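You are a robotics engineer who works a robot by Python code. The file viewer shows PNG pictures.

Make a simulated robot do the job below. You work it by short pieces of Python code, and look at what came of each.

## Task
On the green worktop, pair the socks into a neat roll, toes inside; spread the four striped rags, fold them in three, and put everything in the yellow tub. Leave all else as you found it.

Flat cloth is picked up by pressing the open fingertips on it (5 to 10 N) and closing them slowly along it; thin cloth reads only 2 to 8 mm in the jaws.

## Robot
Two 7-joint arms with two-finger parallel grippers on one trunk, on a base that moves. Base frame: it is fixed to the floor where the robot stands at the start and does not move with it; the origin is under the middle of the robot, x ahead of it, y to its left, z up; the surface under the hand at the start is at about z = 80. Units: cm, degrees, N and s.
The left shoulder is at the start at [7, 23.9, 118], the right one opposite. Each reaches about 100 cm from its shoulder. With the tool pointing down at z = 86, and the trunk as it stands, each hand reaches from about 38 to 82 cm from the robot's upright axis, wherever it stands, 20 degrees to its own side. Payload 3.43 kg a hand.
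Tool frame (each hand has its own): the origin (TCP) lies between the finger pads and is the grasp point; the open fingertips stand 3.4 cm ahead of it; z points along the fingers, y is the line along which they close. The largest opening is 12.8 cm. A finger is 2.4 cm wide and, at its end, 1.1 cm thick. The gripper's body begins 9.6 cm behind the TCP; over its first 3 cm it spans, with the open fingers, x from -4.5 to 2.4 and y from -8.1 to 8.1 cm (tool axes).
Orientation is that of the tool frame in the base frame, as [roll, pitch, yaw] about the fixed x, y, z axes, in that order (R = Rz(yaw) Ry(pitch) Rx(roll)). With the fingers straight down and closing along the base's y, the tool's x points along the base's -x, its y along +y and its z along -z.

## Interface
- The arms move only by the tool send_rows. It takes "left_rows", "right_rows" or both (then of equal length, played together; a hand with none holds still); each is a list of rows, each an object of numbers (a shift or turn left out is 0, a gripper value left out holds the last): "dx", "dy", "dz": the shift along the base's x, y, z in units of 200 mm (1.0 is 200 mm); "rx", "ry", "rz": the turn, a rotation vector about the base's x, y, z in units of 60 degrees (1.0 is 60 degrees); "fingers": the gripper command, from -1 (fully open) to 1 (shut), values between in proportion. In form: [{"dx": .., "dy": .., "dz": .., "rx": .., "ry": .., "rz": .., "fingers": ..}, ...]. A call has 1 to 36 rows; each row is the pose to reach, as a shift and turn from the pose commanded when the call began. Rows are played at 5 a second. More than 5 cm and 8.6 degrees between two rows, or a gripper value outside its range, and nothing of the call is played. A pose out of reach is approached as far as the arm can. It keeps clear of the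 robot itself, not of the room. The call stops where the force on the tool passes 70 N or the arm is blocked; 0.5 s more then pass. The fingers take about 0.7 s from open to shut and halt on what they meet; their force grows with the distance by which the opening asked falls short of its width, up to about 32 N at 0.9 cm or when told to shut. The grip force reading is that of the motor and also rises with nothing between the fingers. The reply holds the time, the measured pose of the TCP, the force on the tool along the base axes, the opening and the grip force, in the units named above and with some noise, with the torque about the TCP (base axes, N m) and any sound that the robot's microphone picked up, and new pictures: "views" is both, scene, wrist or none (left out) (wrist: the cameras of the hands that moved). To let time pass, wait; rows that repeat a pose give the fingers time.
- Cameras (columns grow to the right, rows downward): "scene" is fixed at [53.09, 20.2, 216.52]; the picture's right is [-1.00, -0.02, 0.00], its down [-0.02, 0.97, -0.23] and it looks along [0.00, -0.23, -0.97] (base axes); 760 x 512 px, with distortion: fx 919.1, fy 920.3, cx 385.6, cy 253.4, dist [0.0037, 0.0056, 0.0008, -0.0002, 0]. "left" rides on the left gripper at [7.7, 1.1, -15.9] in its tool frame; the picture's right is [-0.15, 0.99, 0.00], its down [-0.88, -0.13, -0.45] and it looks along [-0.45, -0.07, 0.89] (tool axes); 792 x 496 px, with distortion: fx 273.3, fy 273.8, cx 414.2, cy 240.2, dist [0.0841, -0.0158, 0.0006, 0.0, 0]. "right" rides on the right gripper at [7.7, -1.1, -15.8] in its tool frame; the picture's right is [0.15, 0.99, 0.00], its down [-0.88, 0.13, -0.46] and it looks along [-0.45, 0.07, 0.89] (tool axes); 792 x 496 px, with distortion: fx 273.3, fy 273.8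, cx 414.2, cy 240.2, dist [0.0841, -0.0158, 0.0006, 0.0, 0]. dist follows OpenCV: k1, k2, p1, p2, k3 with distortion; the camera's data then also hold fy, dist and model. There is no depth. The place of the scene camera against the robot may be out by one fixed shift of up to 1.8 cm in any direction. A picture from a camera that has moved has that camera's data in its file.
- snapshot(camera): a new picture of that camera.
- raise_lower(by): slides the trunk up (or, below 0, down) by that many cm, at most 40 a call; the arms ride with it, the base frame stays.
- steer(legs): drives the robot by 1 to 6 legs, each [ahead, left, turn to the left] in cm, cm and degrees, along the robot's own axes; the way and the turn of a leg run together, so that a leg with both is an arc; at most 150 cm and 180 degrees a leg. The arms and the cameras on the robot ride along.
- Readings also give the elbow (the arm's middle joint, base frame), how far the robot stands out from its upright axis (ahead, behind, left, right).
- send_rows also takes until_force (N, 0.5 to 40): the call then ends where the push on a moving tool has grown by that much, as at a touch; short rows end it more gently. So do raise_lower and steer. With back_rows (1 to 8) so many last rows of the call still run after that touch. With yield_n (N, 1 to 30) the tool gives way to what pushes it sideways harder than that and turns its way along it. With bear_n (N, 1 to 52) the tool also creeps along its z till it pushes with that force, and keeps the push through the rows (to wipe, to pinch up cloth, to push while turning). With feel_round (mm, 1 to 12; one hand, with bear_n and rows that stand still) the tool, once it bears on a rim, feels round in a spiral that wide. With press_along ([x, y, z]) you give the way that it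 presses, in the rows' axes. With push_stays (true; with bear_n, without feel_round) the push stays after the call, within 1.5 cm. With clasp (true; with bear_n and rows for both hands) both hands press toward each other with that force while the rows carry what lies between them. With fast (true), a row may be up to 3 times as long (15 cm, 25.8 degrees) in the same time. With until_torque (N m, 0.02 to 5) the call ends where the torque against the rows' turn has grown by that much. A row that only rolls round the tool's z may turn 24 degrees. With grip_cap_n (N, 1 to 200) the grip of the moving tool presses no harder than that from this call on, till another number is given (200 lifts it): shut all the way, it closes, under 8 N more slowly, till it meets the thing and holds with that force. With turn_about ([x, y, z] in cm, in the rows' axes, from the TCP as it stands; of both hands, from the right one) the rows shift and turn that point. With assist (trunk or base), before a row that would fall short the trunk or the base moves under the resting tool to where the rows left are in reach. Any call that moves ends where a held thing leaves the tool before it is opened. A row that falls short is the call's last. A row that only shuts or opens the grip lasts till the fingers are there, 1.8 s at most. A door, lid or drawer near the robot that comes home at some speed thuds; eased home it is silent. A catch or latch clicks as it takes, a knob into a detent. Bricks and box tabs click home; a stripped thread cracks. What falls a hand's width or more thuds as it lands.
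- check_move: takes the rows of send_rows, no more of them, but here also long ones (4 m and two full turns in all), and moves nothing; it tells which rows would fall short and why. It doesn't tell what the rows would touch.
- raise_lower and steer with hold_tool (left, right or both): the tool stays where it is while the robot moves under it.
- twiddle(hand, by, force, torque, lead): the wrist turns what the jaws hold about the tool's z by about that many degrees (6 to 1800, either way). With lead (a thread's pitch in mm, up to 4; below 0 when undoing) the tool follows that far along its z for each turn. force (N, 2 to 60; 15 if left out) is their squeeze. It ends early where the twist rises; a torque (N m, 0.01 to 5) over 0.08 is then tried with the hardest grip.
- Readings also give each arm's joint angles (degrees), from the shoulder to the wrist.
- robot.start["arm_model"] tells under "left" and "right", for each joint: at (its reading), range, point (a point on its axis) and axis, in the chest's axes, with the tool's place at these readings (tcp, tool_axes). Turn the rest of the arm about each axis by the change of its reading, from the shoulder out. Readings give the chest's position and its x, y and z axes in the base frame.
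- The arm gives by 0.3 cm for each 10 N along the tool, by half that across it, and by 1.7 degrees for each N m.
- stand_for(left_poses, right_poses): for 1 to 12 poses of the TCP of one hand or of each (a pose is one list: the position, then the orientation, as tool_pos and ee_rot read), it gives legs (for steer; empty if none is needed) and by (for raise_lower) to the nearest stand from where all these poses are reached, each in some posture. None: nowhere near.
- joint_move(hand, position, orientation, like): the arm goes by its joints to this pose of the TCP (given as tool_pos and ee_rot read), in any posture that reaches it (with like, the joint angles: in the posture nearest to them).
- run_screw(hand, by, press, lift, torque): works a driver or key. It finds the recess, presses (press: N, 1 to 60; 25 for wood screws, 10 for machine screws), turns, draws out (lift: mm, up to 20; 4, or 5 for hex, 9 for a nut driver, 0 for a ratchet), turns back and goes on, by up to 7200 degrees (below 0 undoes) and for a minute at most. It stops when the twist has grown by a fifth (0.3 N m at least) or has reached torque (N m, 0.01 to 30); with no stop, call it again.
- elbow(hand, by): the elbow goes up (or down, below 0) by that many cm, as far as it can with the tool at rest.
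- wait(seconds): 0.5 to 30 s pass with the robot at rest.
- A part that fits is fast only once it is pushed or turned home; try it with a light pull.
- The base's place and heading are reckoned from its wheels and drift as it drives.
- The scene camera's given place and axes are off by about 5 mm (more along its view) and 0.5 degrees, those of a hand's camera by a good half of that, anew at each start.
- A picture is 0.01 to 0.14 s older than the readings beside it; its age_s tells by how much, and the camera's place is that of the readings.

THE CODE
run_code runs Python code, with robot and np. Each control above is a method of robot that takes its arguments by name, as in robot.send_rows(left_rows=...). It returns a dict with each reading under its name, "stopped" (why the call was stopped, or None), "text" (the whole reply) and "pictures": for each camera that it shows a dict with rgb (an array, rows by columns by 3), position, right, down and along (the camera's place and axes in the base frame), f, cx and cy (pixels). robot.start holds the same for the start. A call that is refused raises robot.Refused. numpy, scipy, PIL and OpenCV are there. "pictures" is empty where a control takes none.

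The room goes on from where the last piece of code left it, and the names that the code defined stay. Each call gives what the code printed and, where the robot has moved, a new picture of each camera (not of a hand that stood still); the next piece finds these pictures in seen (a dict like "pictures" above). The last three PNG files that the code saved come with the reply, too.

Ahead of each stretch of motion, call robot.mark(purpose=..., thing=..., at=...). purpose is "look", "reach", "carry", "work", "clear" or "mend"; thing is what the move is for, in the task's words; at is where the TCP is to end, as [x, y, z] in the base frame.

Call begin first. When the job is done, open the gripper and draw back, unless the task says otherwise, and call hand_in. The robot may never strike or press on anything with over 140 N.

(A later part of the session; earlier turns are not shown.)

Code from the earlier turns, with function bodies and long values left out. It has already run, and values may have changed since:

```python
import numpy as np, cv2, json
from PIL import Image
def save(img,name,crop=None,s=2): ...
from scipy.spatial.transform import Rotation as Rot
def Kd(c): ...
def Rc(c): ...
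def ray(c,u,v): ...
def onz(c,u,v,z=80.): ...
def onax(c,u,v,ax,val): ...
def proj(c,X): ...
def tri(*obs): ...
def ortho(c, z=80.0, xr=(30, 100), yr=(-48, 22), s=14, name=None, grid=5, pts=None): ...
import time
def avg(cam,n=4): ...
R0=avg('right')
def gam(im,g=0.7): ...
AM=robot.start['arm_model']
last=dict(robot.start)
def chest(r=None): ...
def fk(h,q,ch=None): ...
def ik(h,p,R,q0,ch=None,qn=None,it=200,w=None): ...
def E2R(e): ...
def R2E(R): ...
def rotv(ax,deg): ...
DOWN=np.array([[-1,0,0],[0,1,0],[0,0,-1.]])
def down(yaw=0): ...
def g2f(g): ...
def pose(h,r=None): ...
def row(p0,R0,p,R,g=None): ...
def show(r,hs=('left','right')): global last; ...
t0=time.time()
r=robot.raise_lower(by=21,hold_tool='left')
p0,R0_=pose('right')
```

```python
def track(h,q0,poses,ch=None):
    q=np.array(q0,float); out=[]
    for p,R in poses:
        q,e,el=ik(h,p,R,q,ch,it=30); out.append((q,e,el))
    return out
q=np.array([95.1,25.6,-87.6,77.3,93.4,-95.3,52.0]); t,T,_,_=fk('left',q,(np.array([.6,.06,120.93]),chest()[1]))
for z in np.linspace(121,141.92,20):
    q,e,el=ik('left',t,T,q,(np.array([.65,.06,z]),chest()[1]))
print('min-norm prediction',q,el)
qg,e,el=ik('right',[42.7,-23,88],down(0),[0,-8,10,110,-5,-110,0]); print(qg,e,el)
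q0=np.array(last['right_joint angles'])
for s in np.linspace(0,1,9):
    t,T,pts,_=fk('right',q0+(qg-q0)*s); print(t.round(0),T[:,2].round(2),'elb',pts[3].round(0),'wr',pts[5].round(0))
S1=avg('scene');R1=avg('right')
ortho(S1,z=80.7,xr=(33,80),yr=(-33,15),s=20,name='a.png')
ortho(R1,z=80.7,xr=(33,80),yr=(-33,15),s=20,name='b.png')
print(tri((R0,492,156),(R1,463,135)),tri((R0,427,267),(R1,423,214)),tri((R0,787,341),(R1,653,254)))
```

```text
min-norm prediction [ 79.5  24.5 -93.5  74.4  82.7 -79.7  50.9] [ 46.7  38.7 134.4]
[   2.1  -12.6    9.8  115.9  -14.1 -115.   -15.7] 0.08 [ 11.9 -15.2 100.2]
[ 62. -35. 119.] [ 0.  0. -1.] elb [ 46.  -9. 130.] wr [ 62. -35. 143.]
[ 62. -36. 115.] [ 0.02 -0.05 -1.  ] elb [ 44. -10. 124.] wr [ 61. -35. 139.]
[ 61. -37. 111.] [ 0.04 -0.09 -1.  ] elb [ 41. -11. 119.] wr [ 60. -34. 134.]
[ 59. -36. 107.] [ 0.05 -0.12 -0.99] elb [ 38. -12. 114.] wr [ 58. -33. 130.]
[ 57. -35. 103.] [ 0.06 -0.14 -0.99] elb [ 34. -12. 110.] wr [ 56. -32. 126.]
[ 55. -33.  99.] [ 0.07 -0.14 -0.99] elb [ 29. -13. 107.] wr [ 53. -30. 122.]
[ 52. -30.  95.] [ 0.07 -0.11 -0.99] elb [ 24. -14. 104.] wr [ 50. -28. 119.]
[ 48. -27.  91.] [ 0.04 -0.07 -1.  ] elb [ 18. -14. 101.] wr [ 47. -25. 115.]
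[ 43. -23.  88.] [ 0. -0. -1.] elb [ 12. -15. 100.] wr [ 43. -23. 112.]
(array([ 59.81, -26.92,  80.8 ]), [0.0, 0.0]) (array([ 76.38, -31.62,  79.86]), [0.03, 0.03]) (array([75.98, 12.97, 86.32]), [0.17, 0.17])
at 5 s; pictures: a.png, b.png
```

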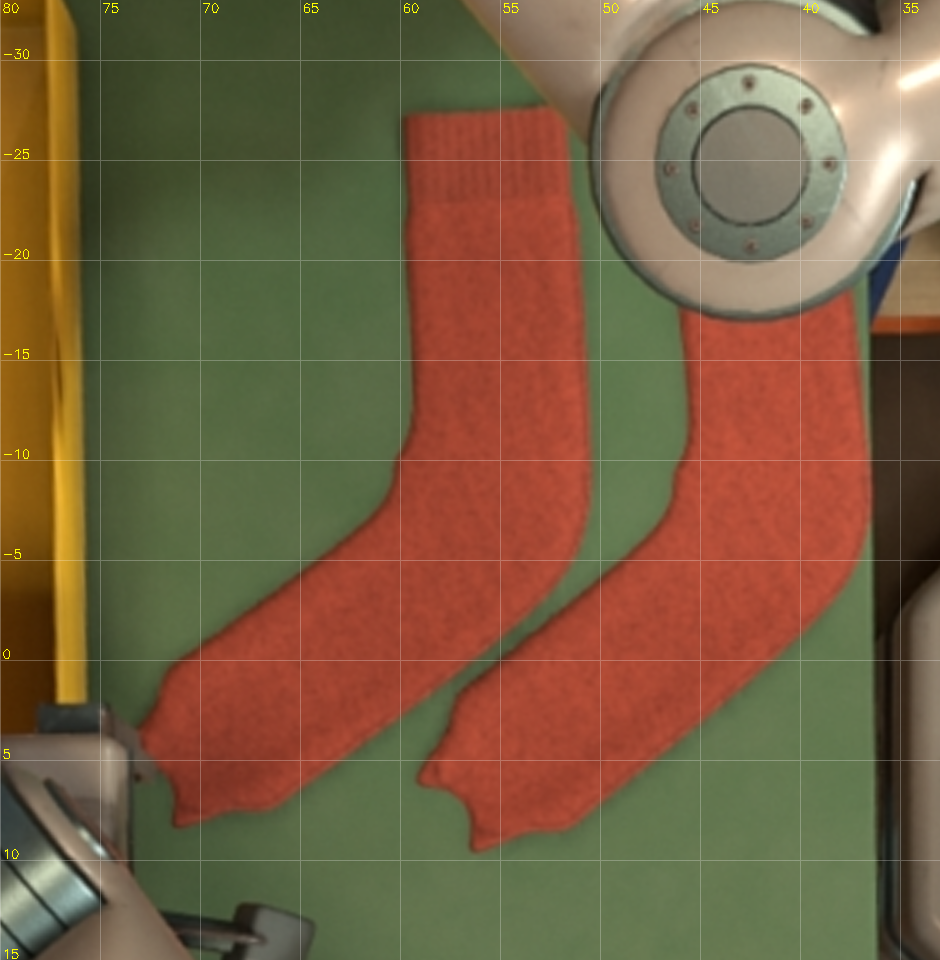

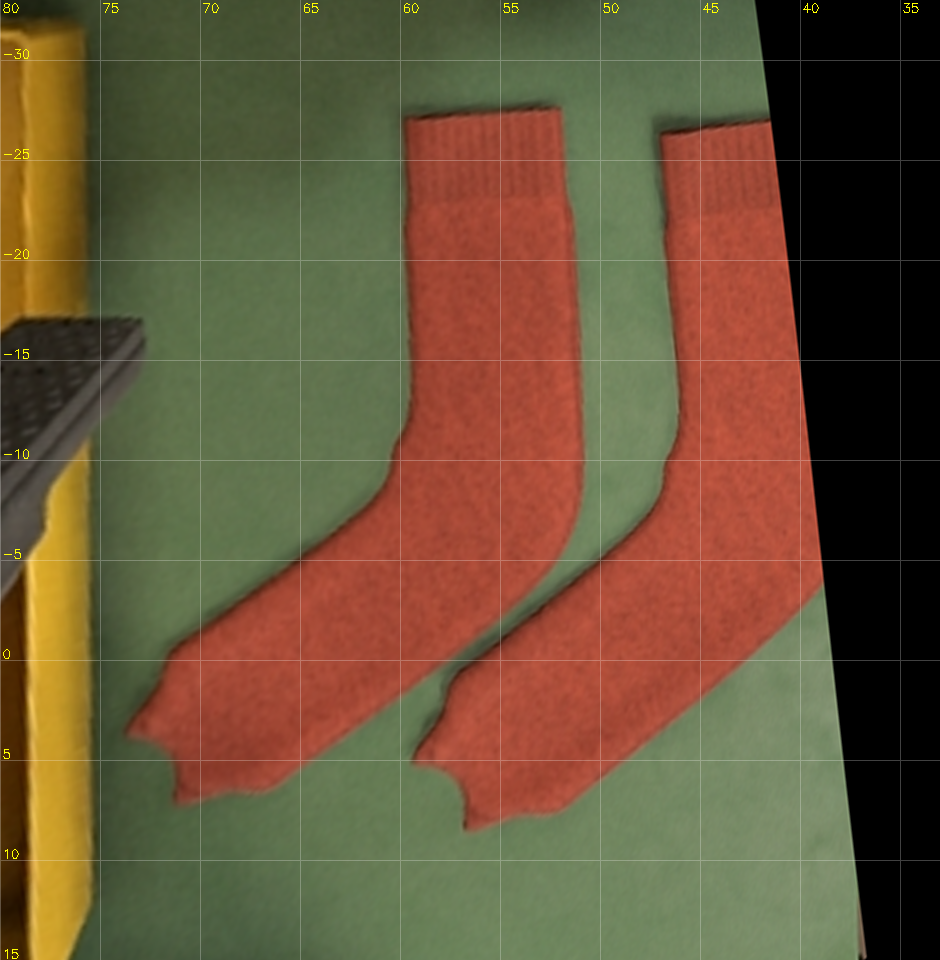

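```python
from scipy.interpolate import PchipInterpolator, CubicHermiteSpline
cmd={h:pose(h) for h in('left','right')}; gapc={'left':12.81,'right':12.81}
def sync(*hs):
    for h in hs or ('left','right'): cmd[h]=pose(h)
def spline(ks,V,n):
    ks=np.array(ks,float); V=np.array(V,float)
    if len(ks)>2: d=PchipInterpolator(ks,V).derivative()(ks)
    else: d=np.zeros_like(V)
    d[0]=0.35*(V[1]-V[0])/(ks[1]-ks[0]); d[-1]=0.25*(V[-1]-V[-2])/(ks[-1]-ks[-2])
    return CubicHermiteSpline(ks,V,d)(np.minimum(np.arange(1,n+1),ks[-1]))
def plan(h,wps,n=None,start=None):
    # wps: (row, pos|None, R|None, gap|None)
    p,R=start[:2] if start else cmd[h]; g=start[2] if start else gapc[h]; Rs=R
    ks=[0]; V=[np.r_[p,0,0,0,g]]; prev=np.zeros(3)
    for k,pp,RR,gg in wps:
        p=p if pp is None else np.array(pp,float); R=R if RR is None else RR; g=g if gg is None else gg
        rv=Rot.from_matrix(R@Rs.T).as_rotvec(); a=np.linalg.norm(rv)
        if a>1e-6:
            alt=rv*(a-2*np.pi)/a
            if np.linalg.norm(alt-prev)<np.linalg.norm(rv-prev): rv=alt
        prev=rv; ks.append(k); V.append(np.r_[p,rv,g])
    W=spline(ks,V,n or ks[-1])
    return [(w[:3],Rot.from_rotvec(w[3:6]).as_matrix()@Rs,w[6]) for w in W]
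def sim(h,L,every=0,q0=None,ch=None):
    q=np.array(last[h+'_joint angles'] if q0 is None else q0,float); lim=np.array(AM[h]['range']); worst=0; mm=np.full(7,999.); E=[]
    for i,(p,R,g) in enumerate(L):
        q,e,el=ik(h,p,R,q,ch,it=40); worst=max(worst,e); mm=np.minimum(mm,np.minimum(q-lim[:,0],lim[:,1]-q)); E.append(el)
        if every and (i%every==0 or i==len(L)-1): print('   ',i,p.round(1),q,e,el)
    E=np.array(E)
    print(' sim',h,'err',worst,'margins',mm.round(0),'q end',q,'elb end',el,'elb y',E[:,1].min(),E[:,1].max(),'zmin',E[:,2].min())
    return q
def rows(h,L):
    p0,R0=cmd[h]; out=[]; prev=np.zeros(3)
    for p,R,g in L:
        o=row(p0,R0,p,R,g); rv=np.array([o['rx'],o['ry'],o['rz']]); a=np.linalg.norm(rv)
        if a>1e-6:
            alt=rv*(a-6)/a
            if np.linalg.norm(alt-prev)<np.linalg.norm(rv-prev): rv=alt
        prev=rv; o['rx'],o['ry'],o['rz']=map(float,rv); out.append(o)
    return out
def steps(h,L):
    P_=[cmd[h]]+[(a,b) for a,b,_ in L]
    return round(max(np.linalg.norm(P_[i+1][0]-P_[i][0]) for i in range(len(L))),2),round(max(np.degrees(Rot.from_matrix(P_[i+1][1]@P_[i][1].T).magnitude()) for i in range(len(L))),2)
def chk(left=None,right=None,every=0):
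    kw={}
    for h,L in(('left',left),('right',right)):
        if L is not None:
            print(' steps',h,len(L),steps(h,L)); sim(h,L,every)
            idx=np.unique(np.linspace(0,len(L)-1,min(36,len(L))).round().astype(int))
            kw[h+'_rows']=rows(h,[L[i] for i in idx])
    print(' check:',robot.check_move(**kw)['text'])
pics={}
def go(left=None,right=None,quiet=False,**kw):
    D={h:L for h,L in(('left',left),('right',right)) if L is not None}
    n=max(len(L) for L in D.values())
    D={h:L+[L[-1]]*(n-len(L)) for h,L in D.items()}
    nch=int(np.ceil(n/36)); m=int(np.ceil(n/nch))
    for i in range(0,n,m):
        r=robot.send_rows(**{h+'_rows':rows(h,L[i:i+m]) for h,L in D.items()},**kw)
        show(r,tuple(D)); pics.update(r['pictures'])
        for h,L in D.items():
            p,R,g=L[i:i+m][-1]; cmd[h]=(np.array(p),R); gapc[h]=g
            if r['stopped'] or 'bear_n' in kw or np.linalg.norm(pose(h)[0]-p)>1.0: sync(h)
        if r['stopped']: break
    return r
def jmove(h,p,R,like):
    r=robot.joint_move(hand=h,position=[float(v) for v in p],orientation=[float(v) for v in R2E(R)],like=[float(v) for v in like]); show(r,(h,))
    cmd[h]=(np.array(p,float),R)
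    if r['stopped'] or np.linalg.norm(pose(h)[0]-p)>1: sync(h)
    return r
def fwd(R,deg,yaw=0): # tip the fingers toward the heading yaw
    return rotv([np.sin(np.radians(yaw)),-np.cos(np.radians(yaw)),0],deg)@R
Rr=fwd(down(4),6); print(Rr[:,2])
qg,e,el=ik('right',[42.6,-23.3,88],Rr,[0,-4,3,112,-3,-108,0]); print(qg,e,el)
robot.mark(purpose='reach',thing='socks',at=[42.6,-23.3,83.8])
t0=time.time()
jmove('right',[42.6,-23.3,88],Rr,qg)
robot.mark(purpose='reach',thing='socks',at=[54.2,5.0,83.8])
Lp=plan('left',[(5,[61,9.5,95],down(-30),8),(10,[54.2,5.0,85.5],down(-53),4.6)])
Rp=plan('right',[(10,[42.6,-23.3,85.5],down(4),4.6)])
chk(Lp,Rp); print(time.time()-t0)
```

```text
[ 0.10452846  0.         -0.9945219 ]
[  -2.3   -1.6    0.3  119.4   -1.6 -111.1   -5.1] 0.0 [  8.7 -22.8  99. ]
t 9.5 stopped: None chest [0.5, 0.04, 142.1]
  R [42.66, -23.24, 87.92] [-179.4, 6.0, -175.9] F [-1.0, -0.4, 0.8] gap 12.81 gf 0.1 q [-2.6, -1.3, -0.1, 119.6, -1.5, -110.8, -4.7] elb [8.3, -23.0, 99.2]
 steps left 10 (np.float64(3.46), np.float64(7.21))
 sim left err 0 margins [ 92.  40.  41.  57.  82.  36. 124.] q end [  65.2   17.5 -106.3   86.    66.1  -66.3   24. ] elb end [ 44.5  33.8 123.9] elb y 33.8 38.4 zmin 123.9
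 steps right 10 (np.float64(0.34), np.float64(0.8))
 sim right err 0 margins [ 64.  22. 147.  26. 163.   3. 167.] q end [-0.000e+00 -1.300e+00  1.000e-01  1.123e+02 -1.400e+00 -1.124e+02
 -4.700e+00] elb end [ 10.2 -23.   99.3] elb y -23.0 -23.0 zmin 99.2
 check: every row is in reach
4.325994253158569
at 10 s; pictures: scene, right
```

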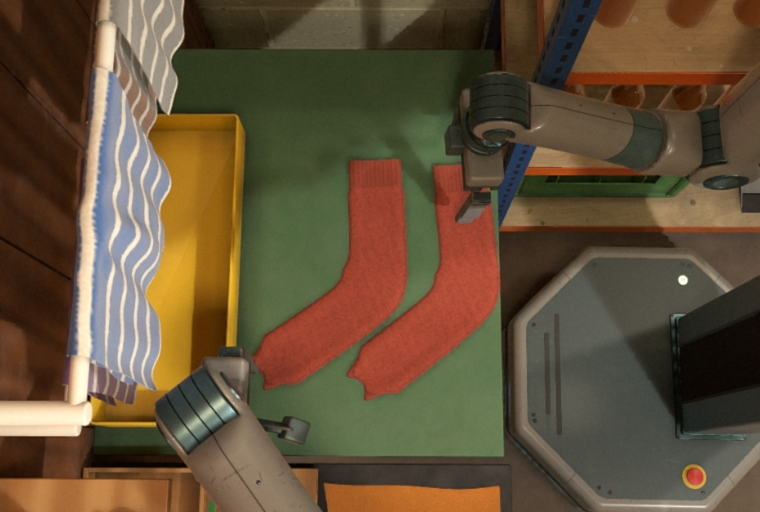

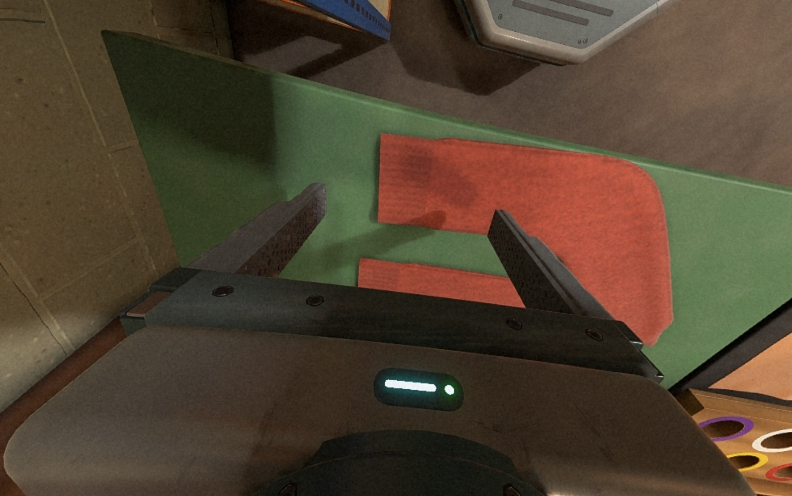

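```python
c=seen['right']
print('post foot',onz(c,388,40,0).round(1),'cuff',onz(c,381,134,80.7).round(1),onz(c,378,222,80.7).round(1), 'floor seen to',onz(c,790,5,0).round(0),onz(c,790,180,0).round(0))
r=go(Lp,Rp)
```

```text
post foot [ 31.7 -35.9   0. ] cuff [ 38.7 -26.9  80.7] [ 46.4 -26.1  80.7] floor seen to [ 4. 67.  0.] [ 44. 110.   0.]
t 12.8 stopped: None chest [0.46, 0.0, 142.04]
  L [54.03, 4.94, 85.68] [180.0, -0.1, 127.1] F [0.1, 0.2, 0.5] gap 4.62 gf 0.0 q [65.2, 17.9, -105.8, 87.7, 65.3, -67.3, 25.3] elb [44.5, 34.2, 123.8]
  R [42.61, -23.33, 85.53] [-180.0, 0.2, -175.9] F [-0.8, -0.3, -0.1] gap 4.62 gf 0.0 q [-0.5, -1.2, 0.1, 113.4, -1.3, -112.5, -4.7] elb [9.9, -23.0, 99.2]
   left joints allow a turn about the tool's z of : [200.0, -200.0]
   right joints allow a turn about the tool's z of : [30.0, -240.0]
at 13 s; pictures: scene, right, left
```

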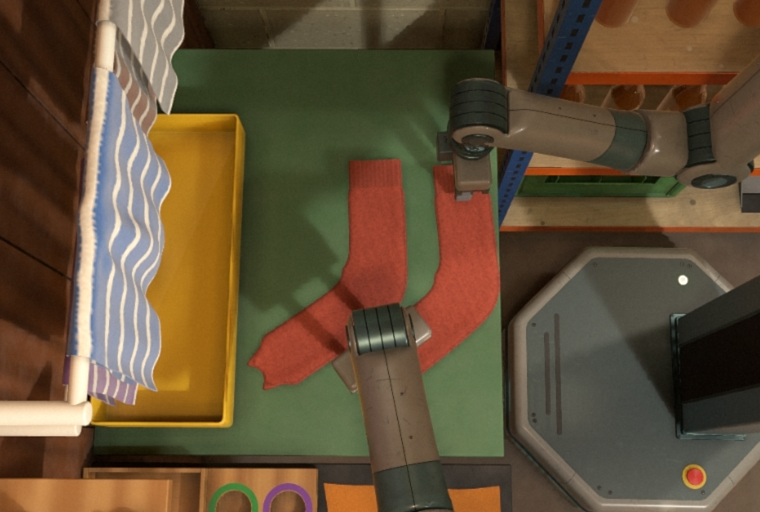

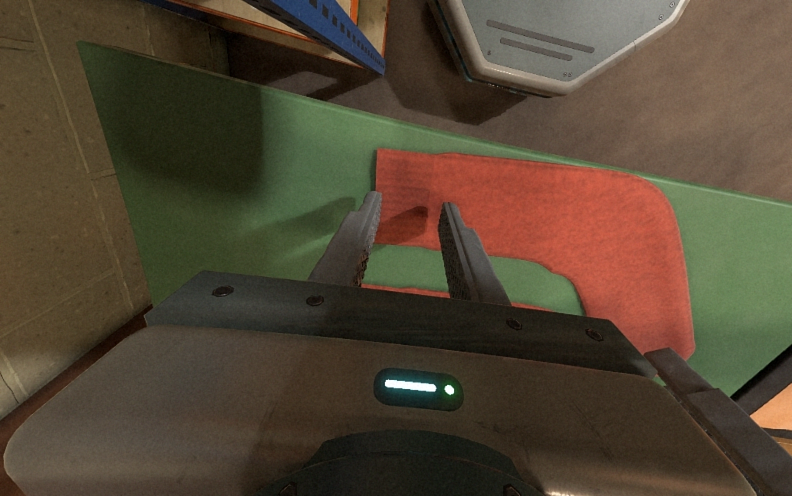

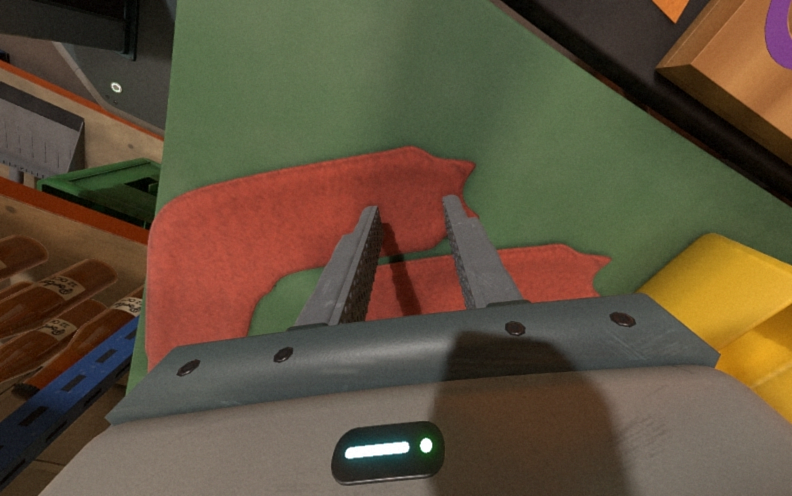

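```python
t0=time.time()
Lp=plan('left',[(3,[54.2,5.0,84.4],None,None),(7,None,None,None)])
Rp=plan('right',[(3,[42.6,-23.3,84.4],None,None),(7,None,None,None)])
r=go(Lp,Rp,bear_n=7); print(r['text']); print(time.time()-t0)
```

```text
t 14.4 stopped: None chest [0.28, 0.04, 142.06]
  L [54.02, 4.91, 83.63] [180.0, 0.0, 127.1] F [0.3, 1.3, 8.5] gap 4.6 gf 0.1 q [63.3, 17.0, -106.0, 84.5, 64.5, -65.7, 23.8] elb [44.0, 33.5, 122.5]
  R [42.6, -23.32, 83.67] [-179.8, 0.3, -175.9] F [-1.5, -0.5, 8.3] gap 4.62 gf 0.1 q [-1.1, -1.2, 0.1, 110.6, -1.3, -109.1, -4.6] elb [9.4, -23.1, 99.2]
   left_mean force : [0.44, 0.3, 3.34]
   right_mean force : [-1.38, -0.44, 5.62]
   left joints allow a turn about the tool's z of : [200.0, -200.0]
   right joints allow a turn about the tool's z of : [30.0, -270.0]
clock: 14.4
left_tool_pos: [54.02, 4.91, 83.63]
left_ee_rot: [180.0, 0.0, 127.1]
left_force: [0.3, 1.3, 8.5]
left_mean force: [0.44, 0.3, 3.34]
left_ft_torque: [0.0, 0.11, 0.02]
left_finger_gap: 4.6
left_grip_force: 0.1
left_joint angles: [63.3, 17.0, -106.0, 84.5, 64.5, -65.7, 23.8]
left_elbow: [44.0, 33.5, 122.5]
right_tool_pos: [42.6, -23.32, 83.67]
right_ee_rot: [-179.8, 0.3, -175.9]
right_force: [-1.5, -0.5, 8.3]
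right_mean force: [-1.38, -0.44, 5.62]
right_ft_torque: [-0.03, -0.12, 0.01]
right_finger_gap: 4.62
right_grip_force: 0.1
right_joint angles: [-1.1, -1.2, 0.1, 110.6, -1.3, -109.1, -4.6]
right_elbow: [9.4, -23.1, 99.2]
left joints allow a turn about the tool's z of: [200.0, -200.0]
right joints allow a turn about the tool's z of: [30.0, -270.0]
trunk travel left (down, up): [-90.1, 3.9]
robot x, y, heading: [-0.14, 0.15, -0.0]
stands out: [61.0, 30.0, 41.0, 30.0]
chest position: [0.28, 0.04, 142.06]
chest axes: [[1.0, 0.0001, -0.002], [-0.0001, 1.0, -0.0003], [0.002, 0.0003, 1.0]]
9.784477710723877
at 14 s; pictures: scene, right, left
```

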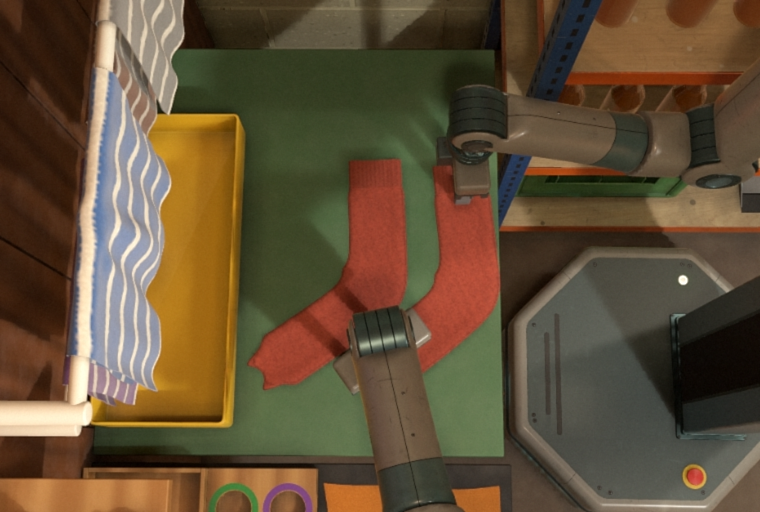

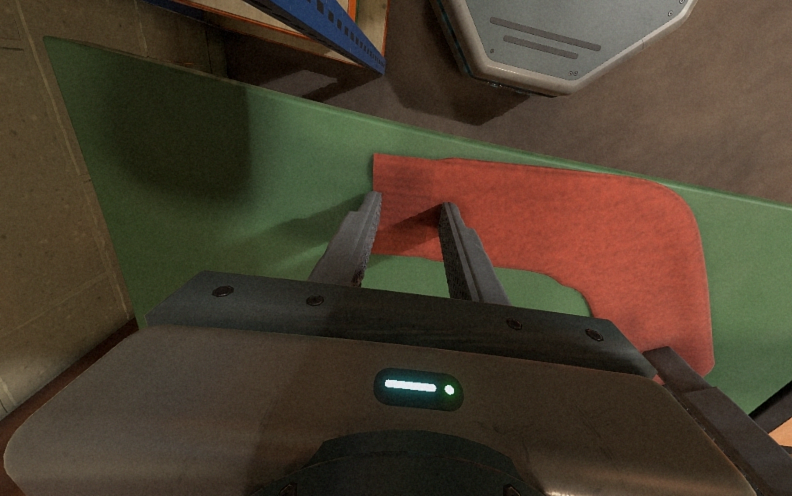

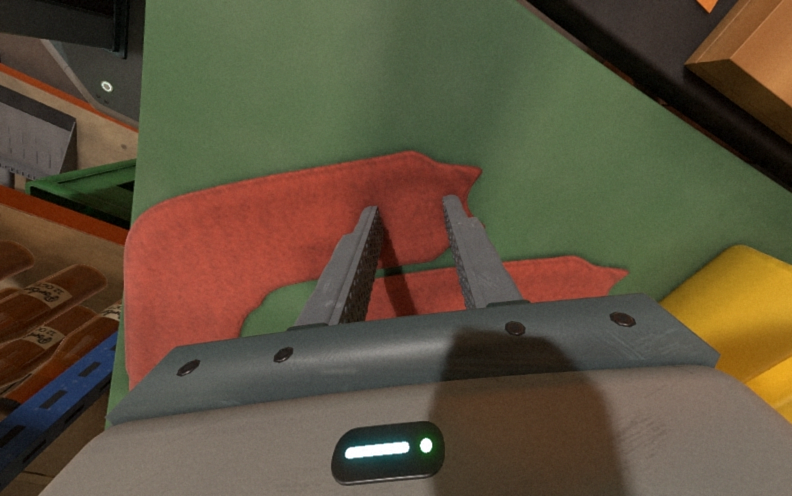

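```python
def lin(h,p,R,g,n,hold=0,start=None):
    p0,R0=start[:2] if start else cmd[h]; g0=start[2] if start else gapc[h]
    p=p0 if p is None else np.array(p,float); R=R0 if R is None else R; g=g0 if g is None else g
    rv=Rot.from_matrix(R@R0.T).as_rotvec()
    L=[(p0+(p-p0)*s,Rot.from_rotvec(rv*s).as_matrix()@R0,g0+(g-g0)*s) for s in np.arange(1,n+1)/n]
    return L+[L[-1]]*hold
dl=np.array([-0.8,-0.6,0]); dr=np.array([-0.07,0.997,0])
Lp=lin('left',cmd['left'][0]+dl*2.0,None,0,8,2); Rp=lin('right',cmd['right'][0]+dr*2.0,None,0,8,2)
t0=time.time(); r=go(Lp,Rp,bear_n=7); print(time.time()-t0)
```

```text
t 16.6 stopped: None chest [0.35, 0.01, 142.04]
  L [52.56, 3.82, 83.64] [179.9, 0.3, 127.1] F [1.5, 0.6, 8.0] gap 0.32 gf 29.8 q [62.7, 16.7, -106.0, 86.9, 62.5, -66.4, 26.9] elb [43.9, 33.2, 122.1]
  R [42.53, -21.41, 83.67] [-180.0, 0.2, -176.0] F [-0.4, -2.6, 7.3] gap 0.68 gf 3.5 q [-1.2, -2.6, -1.6, 110.7, -2.8, -109.2, -3.4] elb [9.4, -21.9, 99.2]
   left_mean force : [1.72, 0.7, 7.78]
   right_mean force : [-0.37, -2.57, 7.29]
   left joints allow a turn about the tool's z of : [210.0, -200.0]
   right joints allow a turn about the tool's z of : [20.0, -270.0]
22.00971817970276
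at 17 s; pictures: scene, right, left
```

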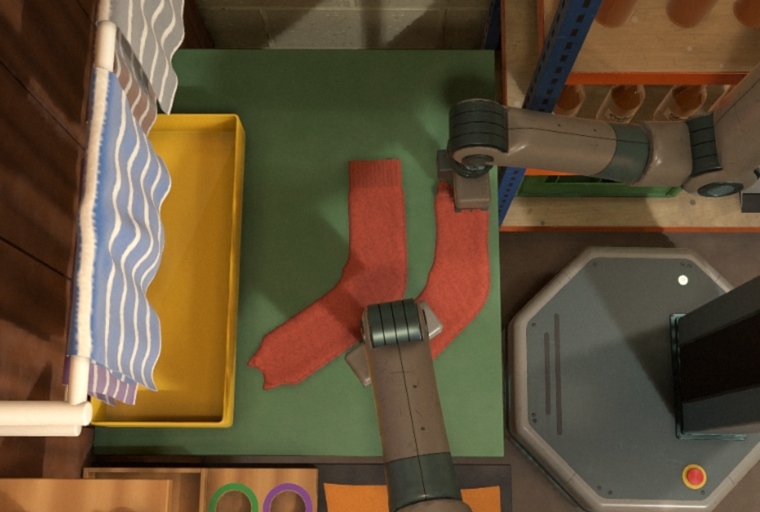

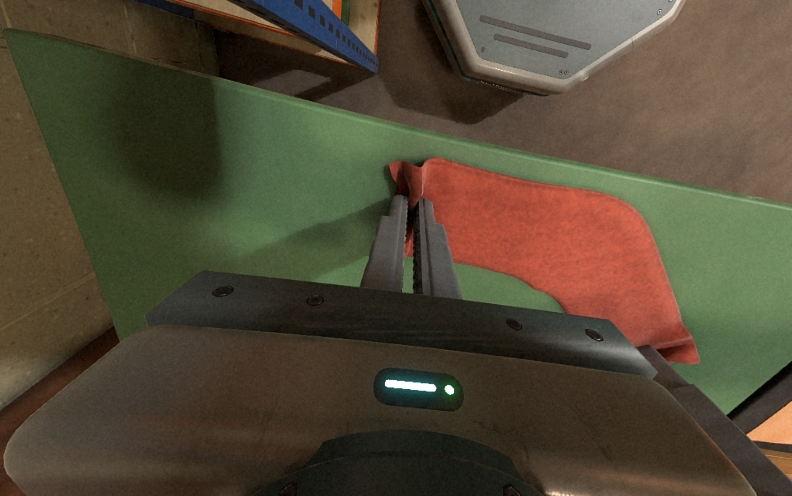

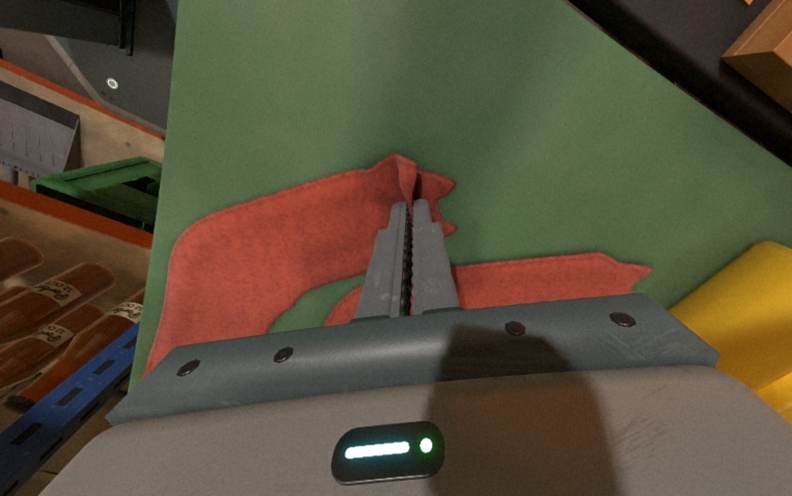

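```python
ortho(seen['scene'],z=80.5,xr=(33,80),yr=(-33,15),s=16,name='a.png')
a=ortho(seen['left'],z=80.5,xr=(33,65),yr=(-15,15),s=20); b=ortho(seen['right'],z=80.5,xr=(33,65),yr=(-30,0),s=20)
Image.fromarray(np.hstack([a,b])).save('b.png')
```

```text
at 17 s; pictures: a.png, b.png
```

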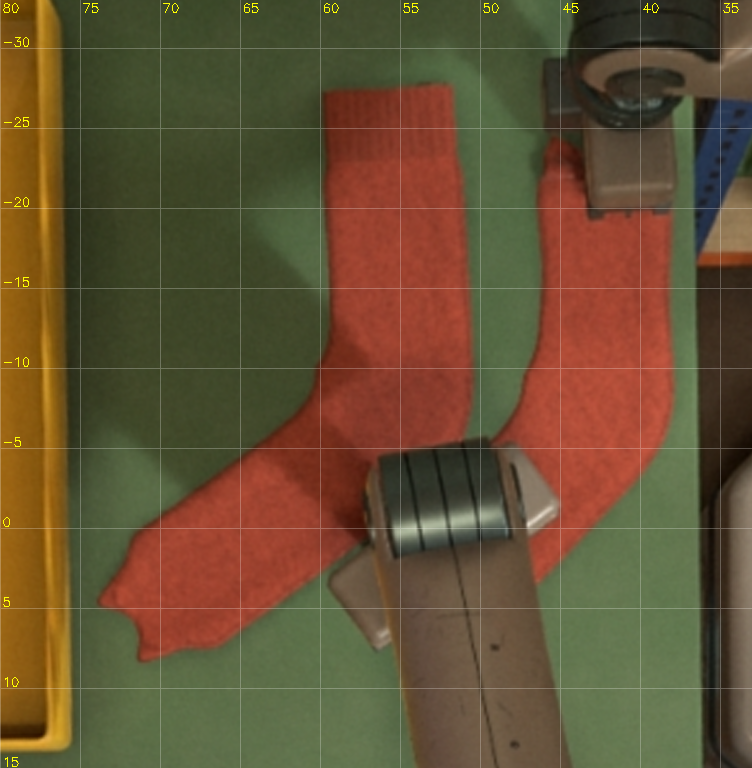

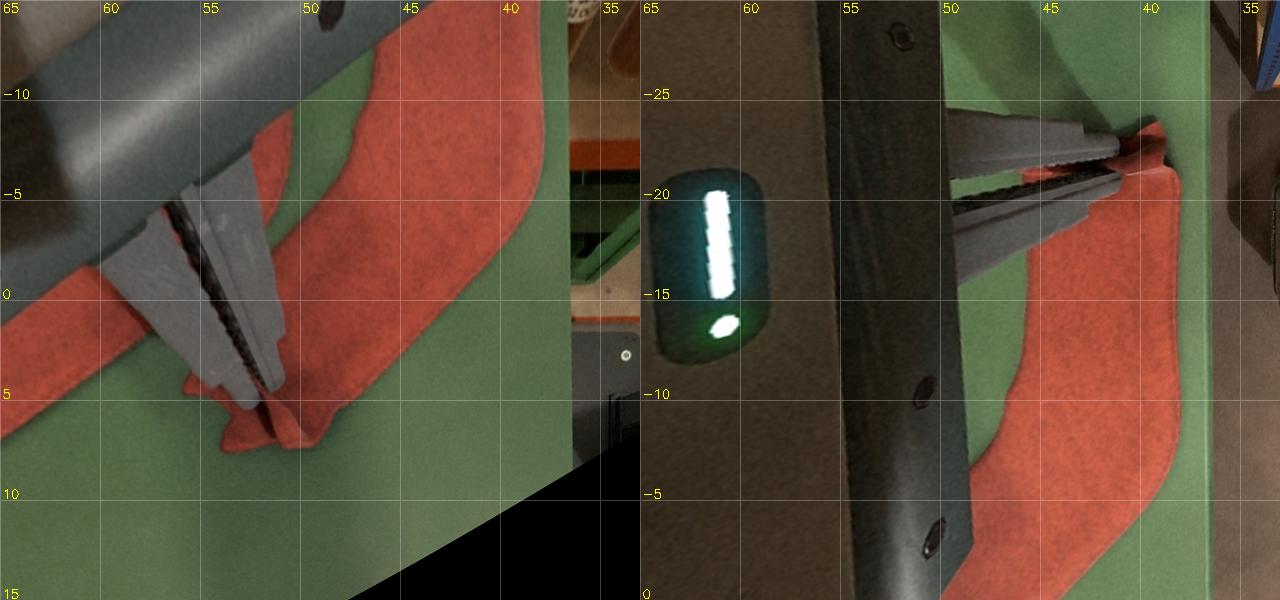

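```python
robot.mark(purpose='carry',thing='socks',at=[66.7,2.4,84.3])
Lp=plan('left',[(1,None,None,0),(5,[53.5,3.0,88],fwd(down(-53),8,-53),0),(11,[62.5,2.5,90],fwd(down(-55),12,-55),0)])
Rp=plan('right',[(1,None,None,0),(5,[43.8,-21.2,88],fwd(down(3),8),0),(11,[51.5,-21.4,90],fwd(down(2),12),0)])
chk(Lp,Rp)
t0=time.time(); r=go(Lp,Rp); print(time.time()-t0)
```

```text
steps left 11 (np.float64(2.04), np.float64(2.58))
 sim left err 0.01 margins [102.  39.  41.  50.  96.  49. 142.] q end [  67.5   18.3 -100.7   80.7   67.6  -58.2   14.3] elb end [ 45.1  34.3 125.7] elb y 33.0 36.2 zmin 122.1
 steps right 11 (np.float64(1.73), np.float64(2.64))
 sim right err 0.01 margins [ 64.  20. 145.  26. 160.   6. 169.] q end [   7.1   -3.2   -1.1  110.9   -3.5 -106.2   -2.1] elb end [ 15.4 -21.5 100.1] elb y -21.9 -21.5 zmin 99.2
 check: every row is in reach
t 19.5 stopped: None chest [0.5, 0.02, 142.03]
  L [62.36, 2.46, 89.78] [-180.0, 11.8, 124.9] F [0.3, 0.6, -0.2] gap 0.32 gf 30.3 q [67.4, 18.6, -100.6, 82.3, 66.5, -58.8, 15.6] elb [45.2, 34.6, 125.5]
  R [51.39, -21.33, 89.78] [-179.6, 11.8, -177.8] F [-1.3, 0.6, -1.0] gap 0.32 gf 31.5 q [6.4, -3.1, -1.3, 112.0, -3.3, -106.5, -2.1] elb [15.0, -21.6, 99.9]
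   left joints allow a turn about the tool's z of : [190.0, -210.0]
   right joints allow a turn about the tool's z of : [20.0, -280.0]
41.391599893569946
at 20 s; pictures: scene, right, left
```

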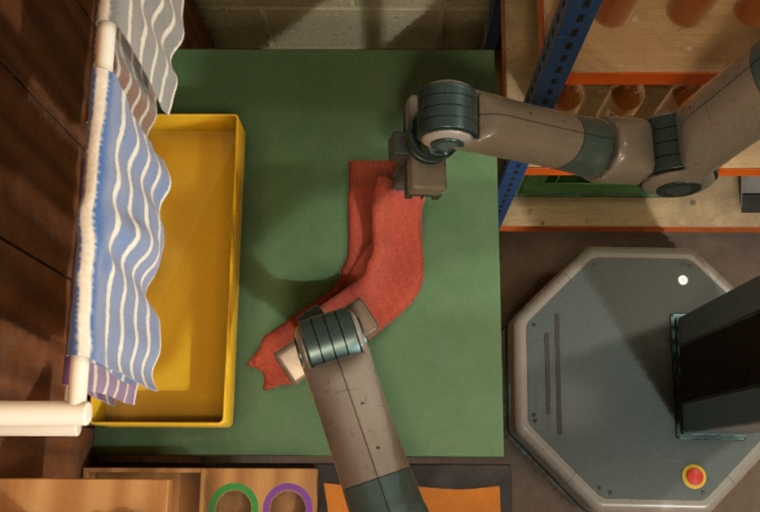

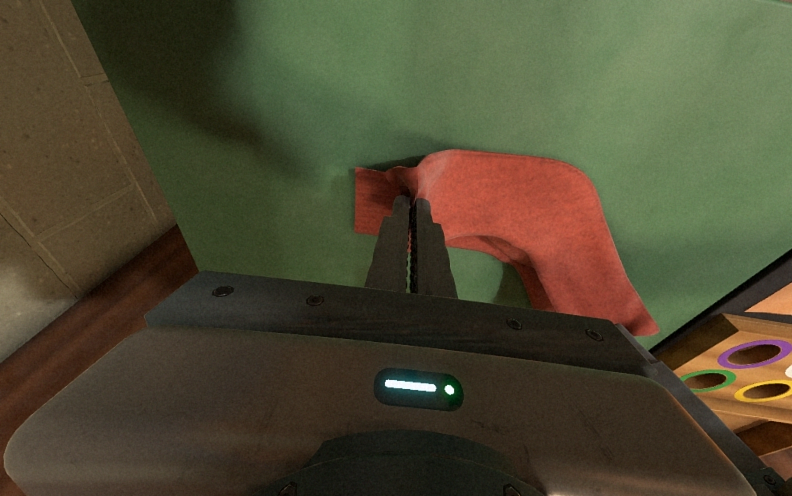

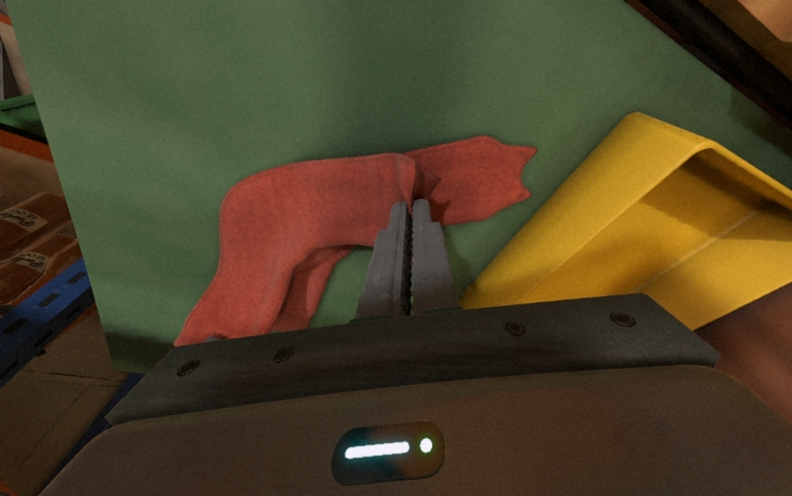

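```python
S2=avg('scene'); Lc=avg('left'); Rc_=avg('right')
a=ortho(S2,z=80.5,xr=(42,78),yr=(-31,11),s=18); b=ortho(S1,z=80.5,xr=(42,78),yr=(-31,11),s=18)
Image.fromarray(np.hstack([a,b])).save('a.png')
a=cv2.resize(gam(Lc['rgb'])[110:360,160:560],None,fx=2.5,fy=2.5,interpolation=cv2.INTER_CUBIC); b=cv2.resize(gam(Rc_['rgb'])[120:350,300:700],None,fx=2.5,fy=2.5,interpolation=cv2.INTER_CUBIC)
Image.fromarray(np.vstack([a,b])).save('b.png')
```

```text
at 20 s; pictures: a.png, b.png
```

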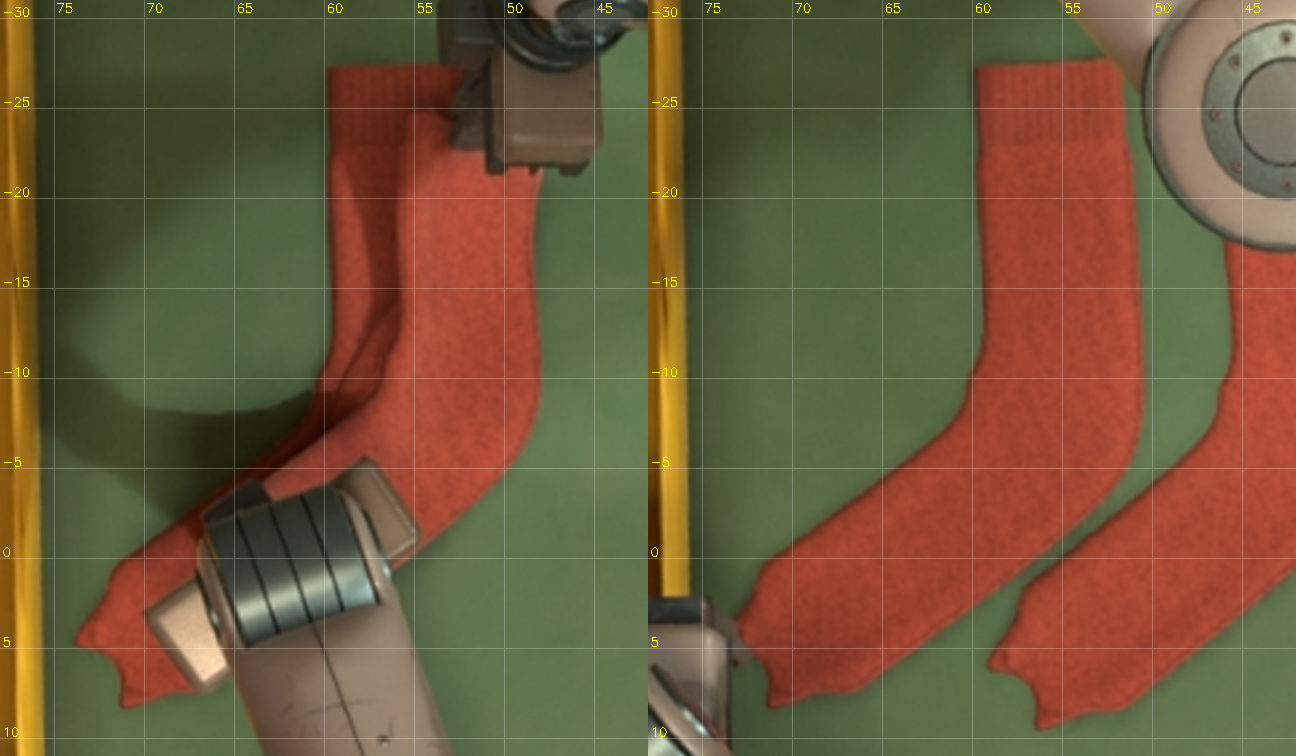

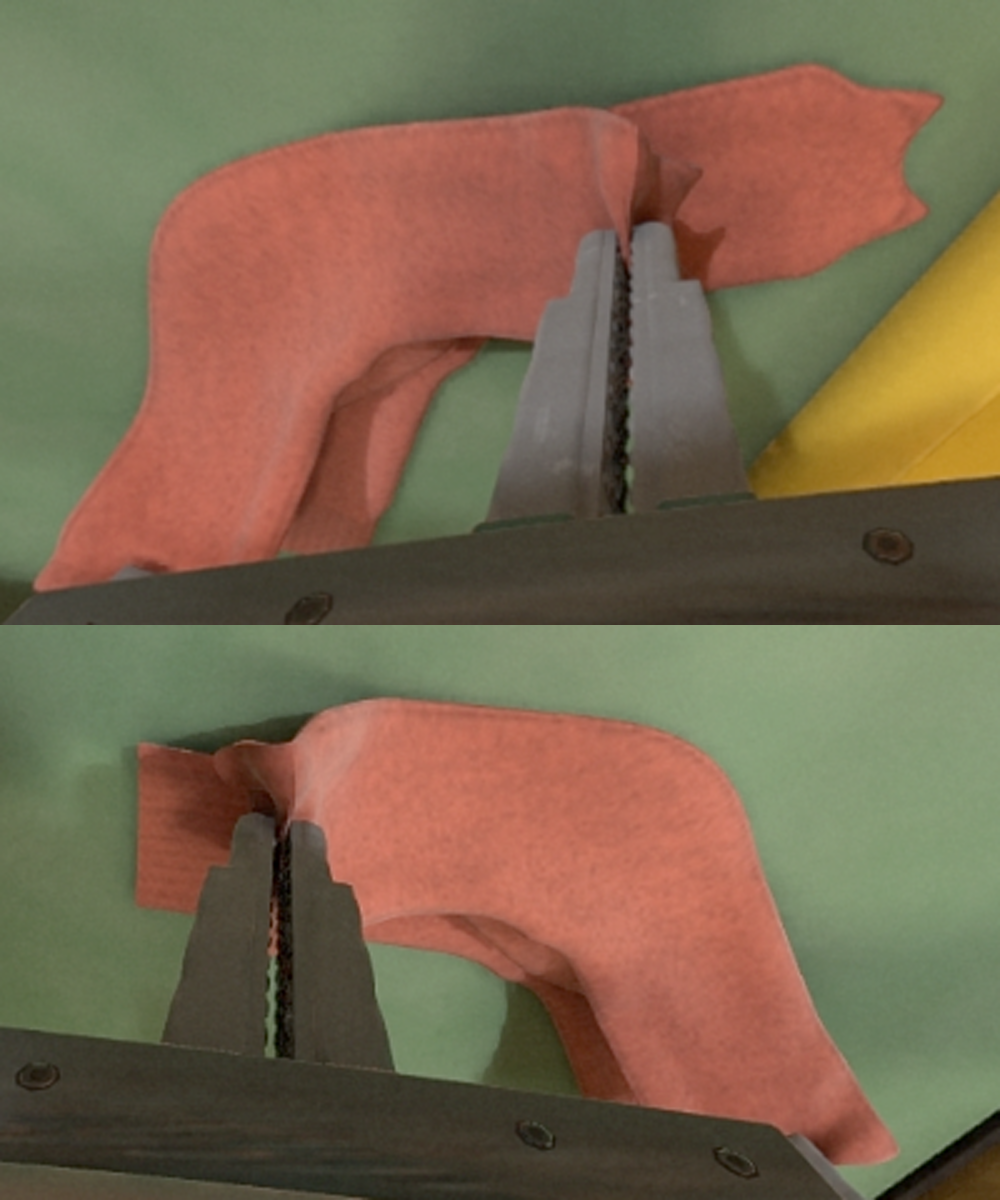

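```python
robot.mark(purpose='mend',thing='socks',at=[55.5,3.0,96])
Lp=plan('left',[(5,[58.0,3.2,90.5],None,0),(12,[55.0,3.6,96],fwd(down(-53),20,-40),0)])
Rp=plan('right',[(5,[47.0,-21.0,90.5],fwd(down(2),16),0),(12,[45,-20.8,96],fwd(down(2),24),0)])
chk(Lp,Rp)
t0=time.time(); r=go(Lp,Rp); print(time.time()-t0)
```

```text
steps left 12 (np.float64(1.18), np.float64(1.85))
 sim left err 0.01 margins [102.  42.  45.  36.  97.  51. 134.] q end [  68.1   27.7 -100.5  108.5   48.8  -63.9   37.7] elb end [ 43.3  41.  126.9] elb y 34.8 41.0 zmin 125.5
 steps right 12 (np.float64(1.16), np.float64(1.43))
 sim right err 0.01 margins [ 62.  20. 144.  12. 159.   9. 170.] q end [  -4.3   -3.4   -3.5  132.5   -4.8 -104.4   -1.8] elb end [  7.  -21.2  99.2] elb y -21.5 -21.2 zmin 99.2
 check: every row is in reach
t 22.4 stopped: None chest [0.42, 0.05, 142.07]
  L [54.84, 3.57, 95.72] [175.5, 19.3, 126.2] F [-0.3, 0.7, -0.5] gap 0.32 gf 30.1 q [67.5, 27.8, -100.1, 109.1, 48.2, -64.7, 37.9] elb [43.2, 41.1, 126.5]
  R [44.97, -20.69, 95.76] [-179.2, 23.5, -177.7] F [-0.6, 1.0, -1.0] gap 0.32 gf 31.7 q [-4.7, -3.4, -3.5, 132.8, -4.7, -104.6, -1.8] elb [6.8, -21.2, 99.2]
   left joints allow a turn about the tool's z of : [250.0, -200.0]
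   right joints allow a turn about the tool's z of : [10.0, -300.0]
27.685524940490723
at 23 s; pictures: scene, right, left
```

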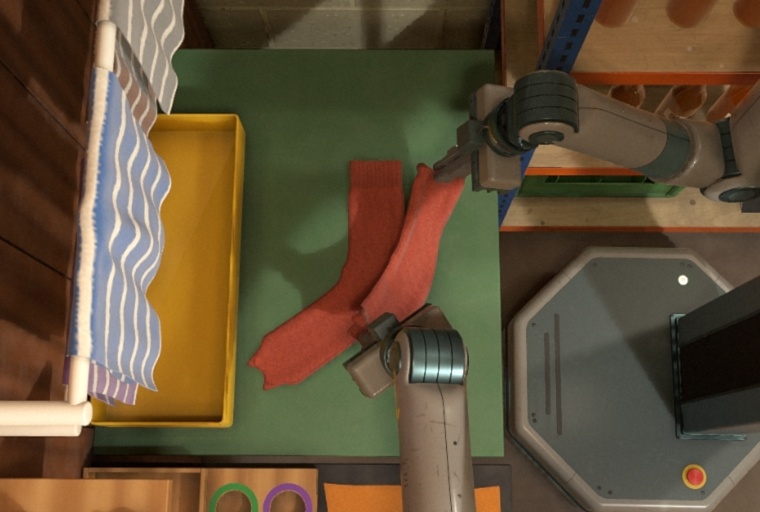

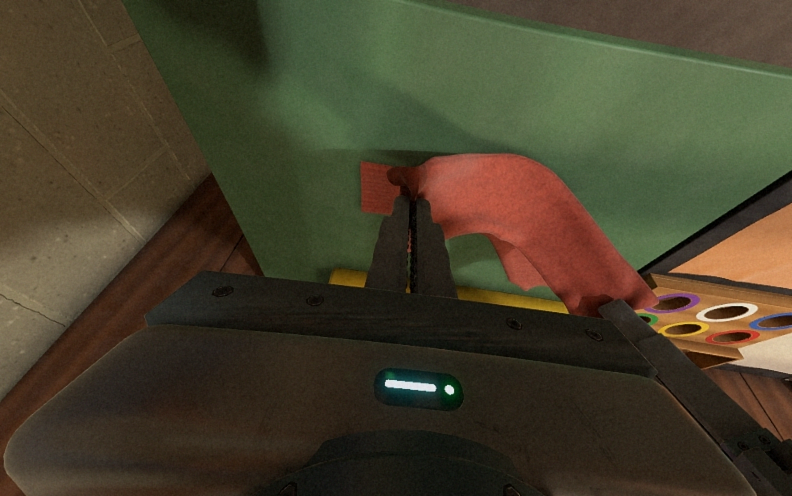

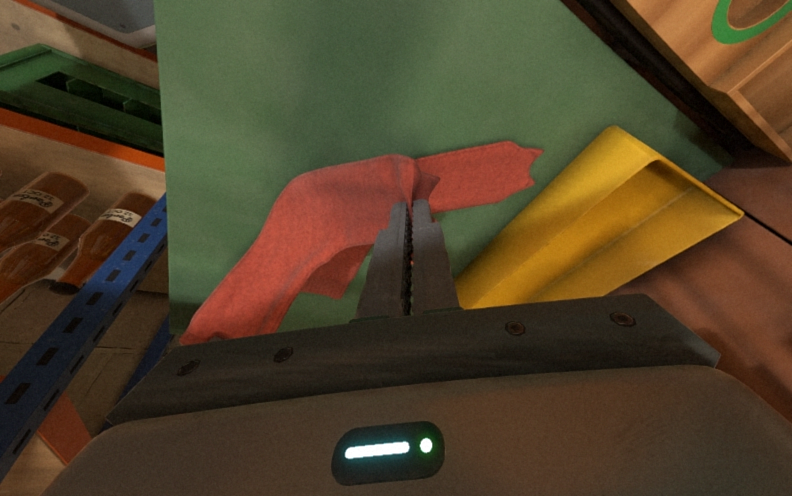

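```python
S3=avg('scene'); Lc=avg('left'); Rc_=avg('right')
a=ortho(S3,z=80.5,xr=(40,78),yr=(-31,11),s=18)
Image.fromarray(gam(a)).save('a.png')
a=cv2.resize(gam(Lc['rgb'])[110:360,160:560],None,fx=2.5,fy=2.5,interpolation=cv2.INTER_CUBIC); b=cv2.resize(gam(Rc_['rgb'])[120:350,300:700],None,fx=2.5,fy=2.5,interpolation=cv2.INTER_CUBIC)
Image.fromarray(np.vstack([a,b])).save('b.png')
print(tri((Lc,298,178),(Rc_,535,162)))
```

```text
(array([47.89, -7.21, 79.03]), [0.31, 0.31])
at 23 s; pictures: a.png, b.png
```

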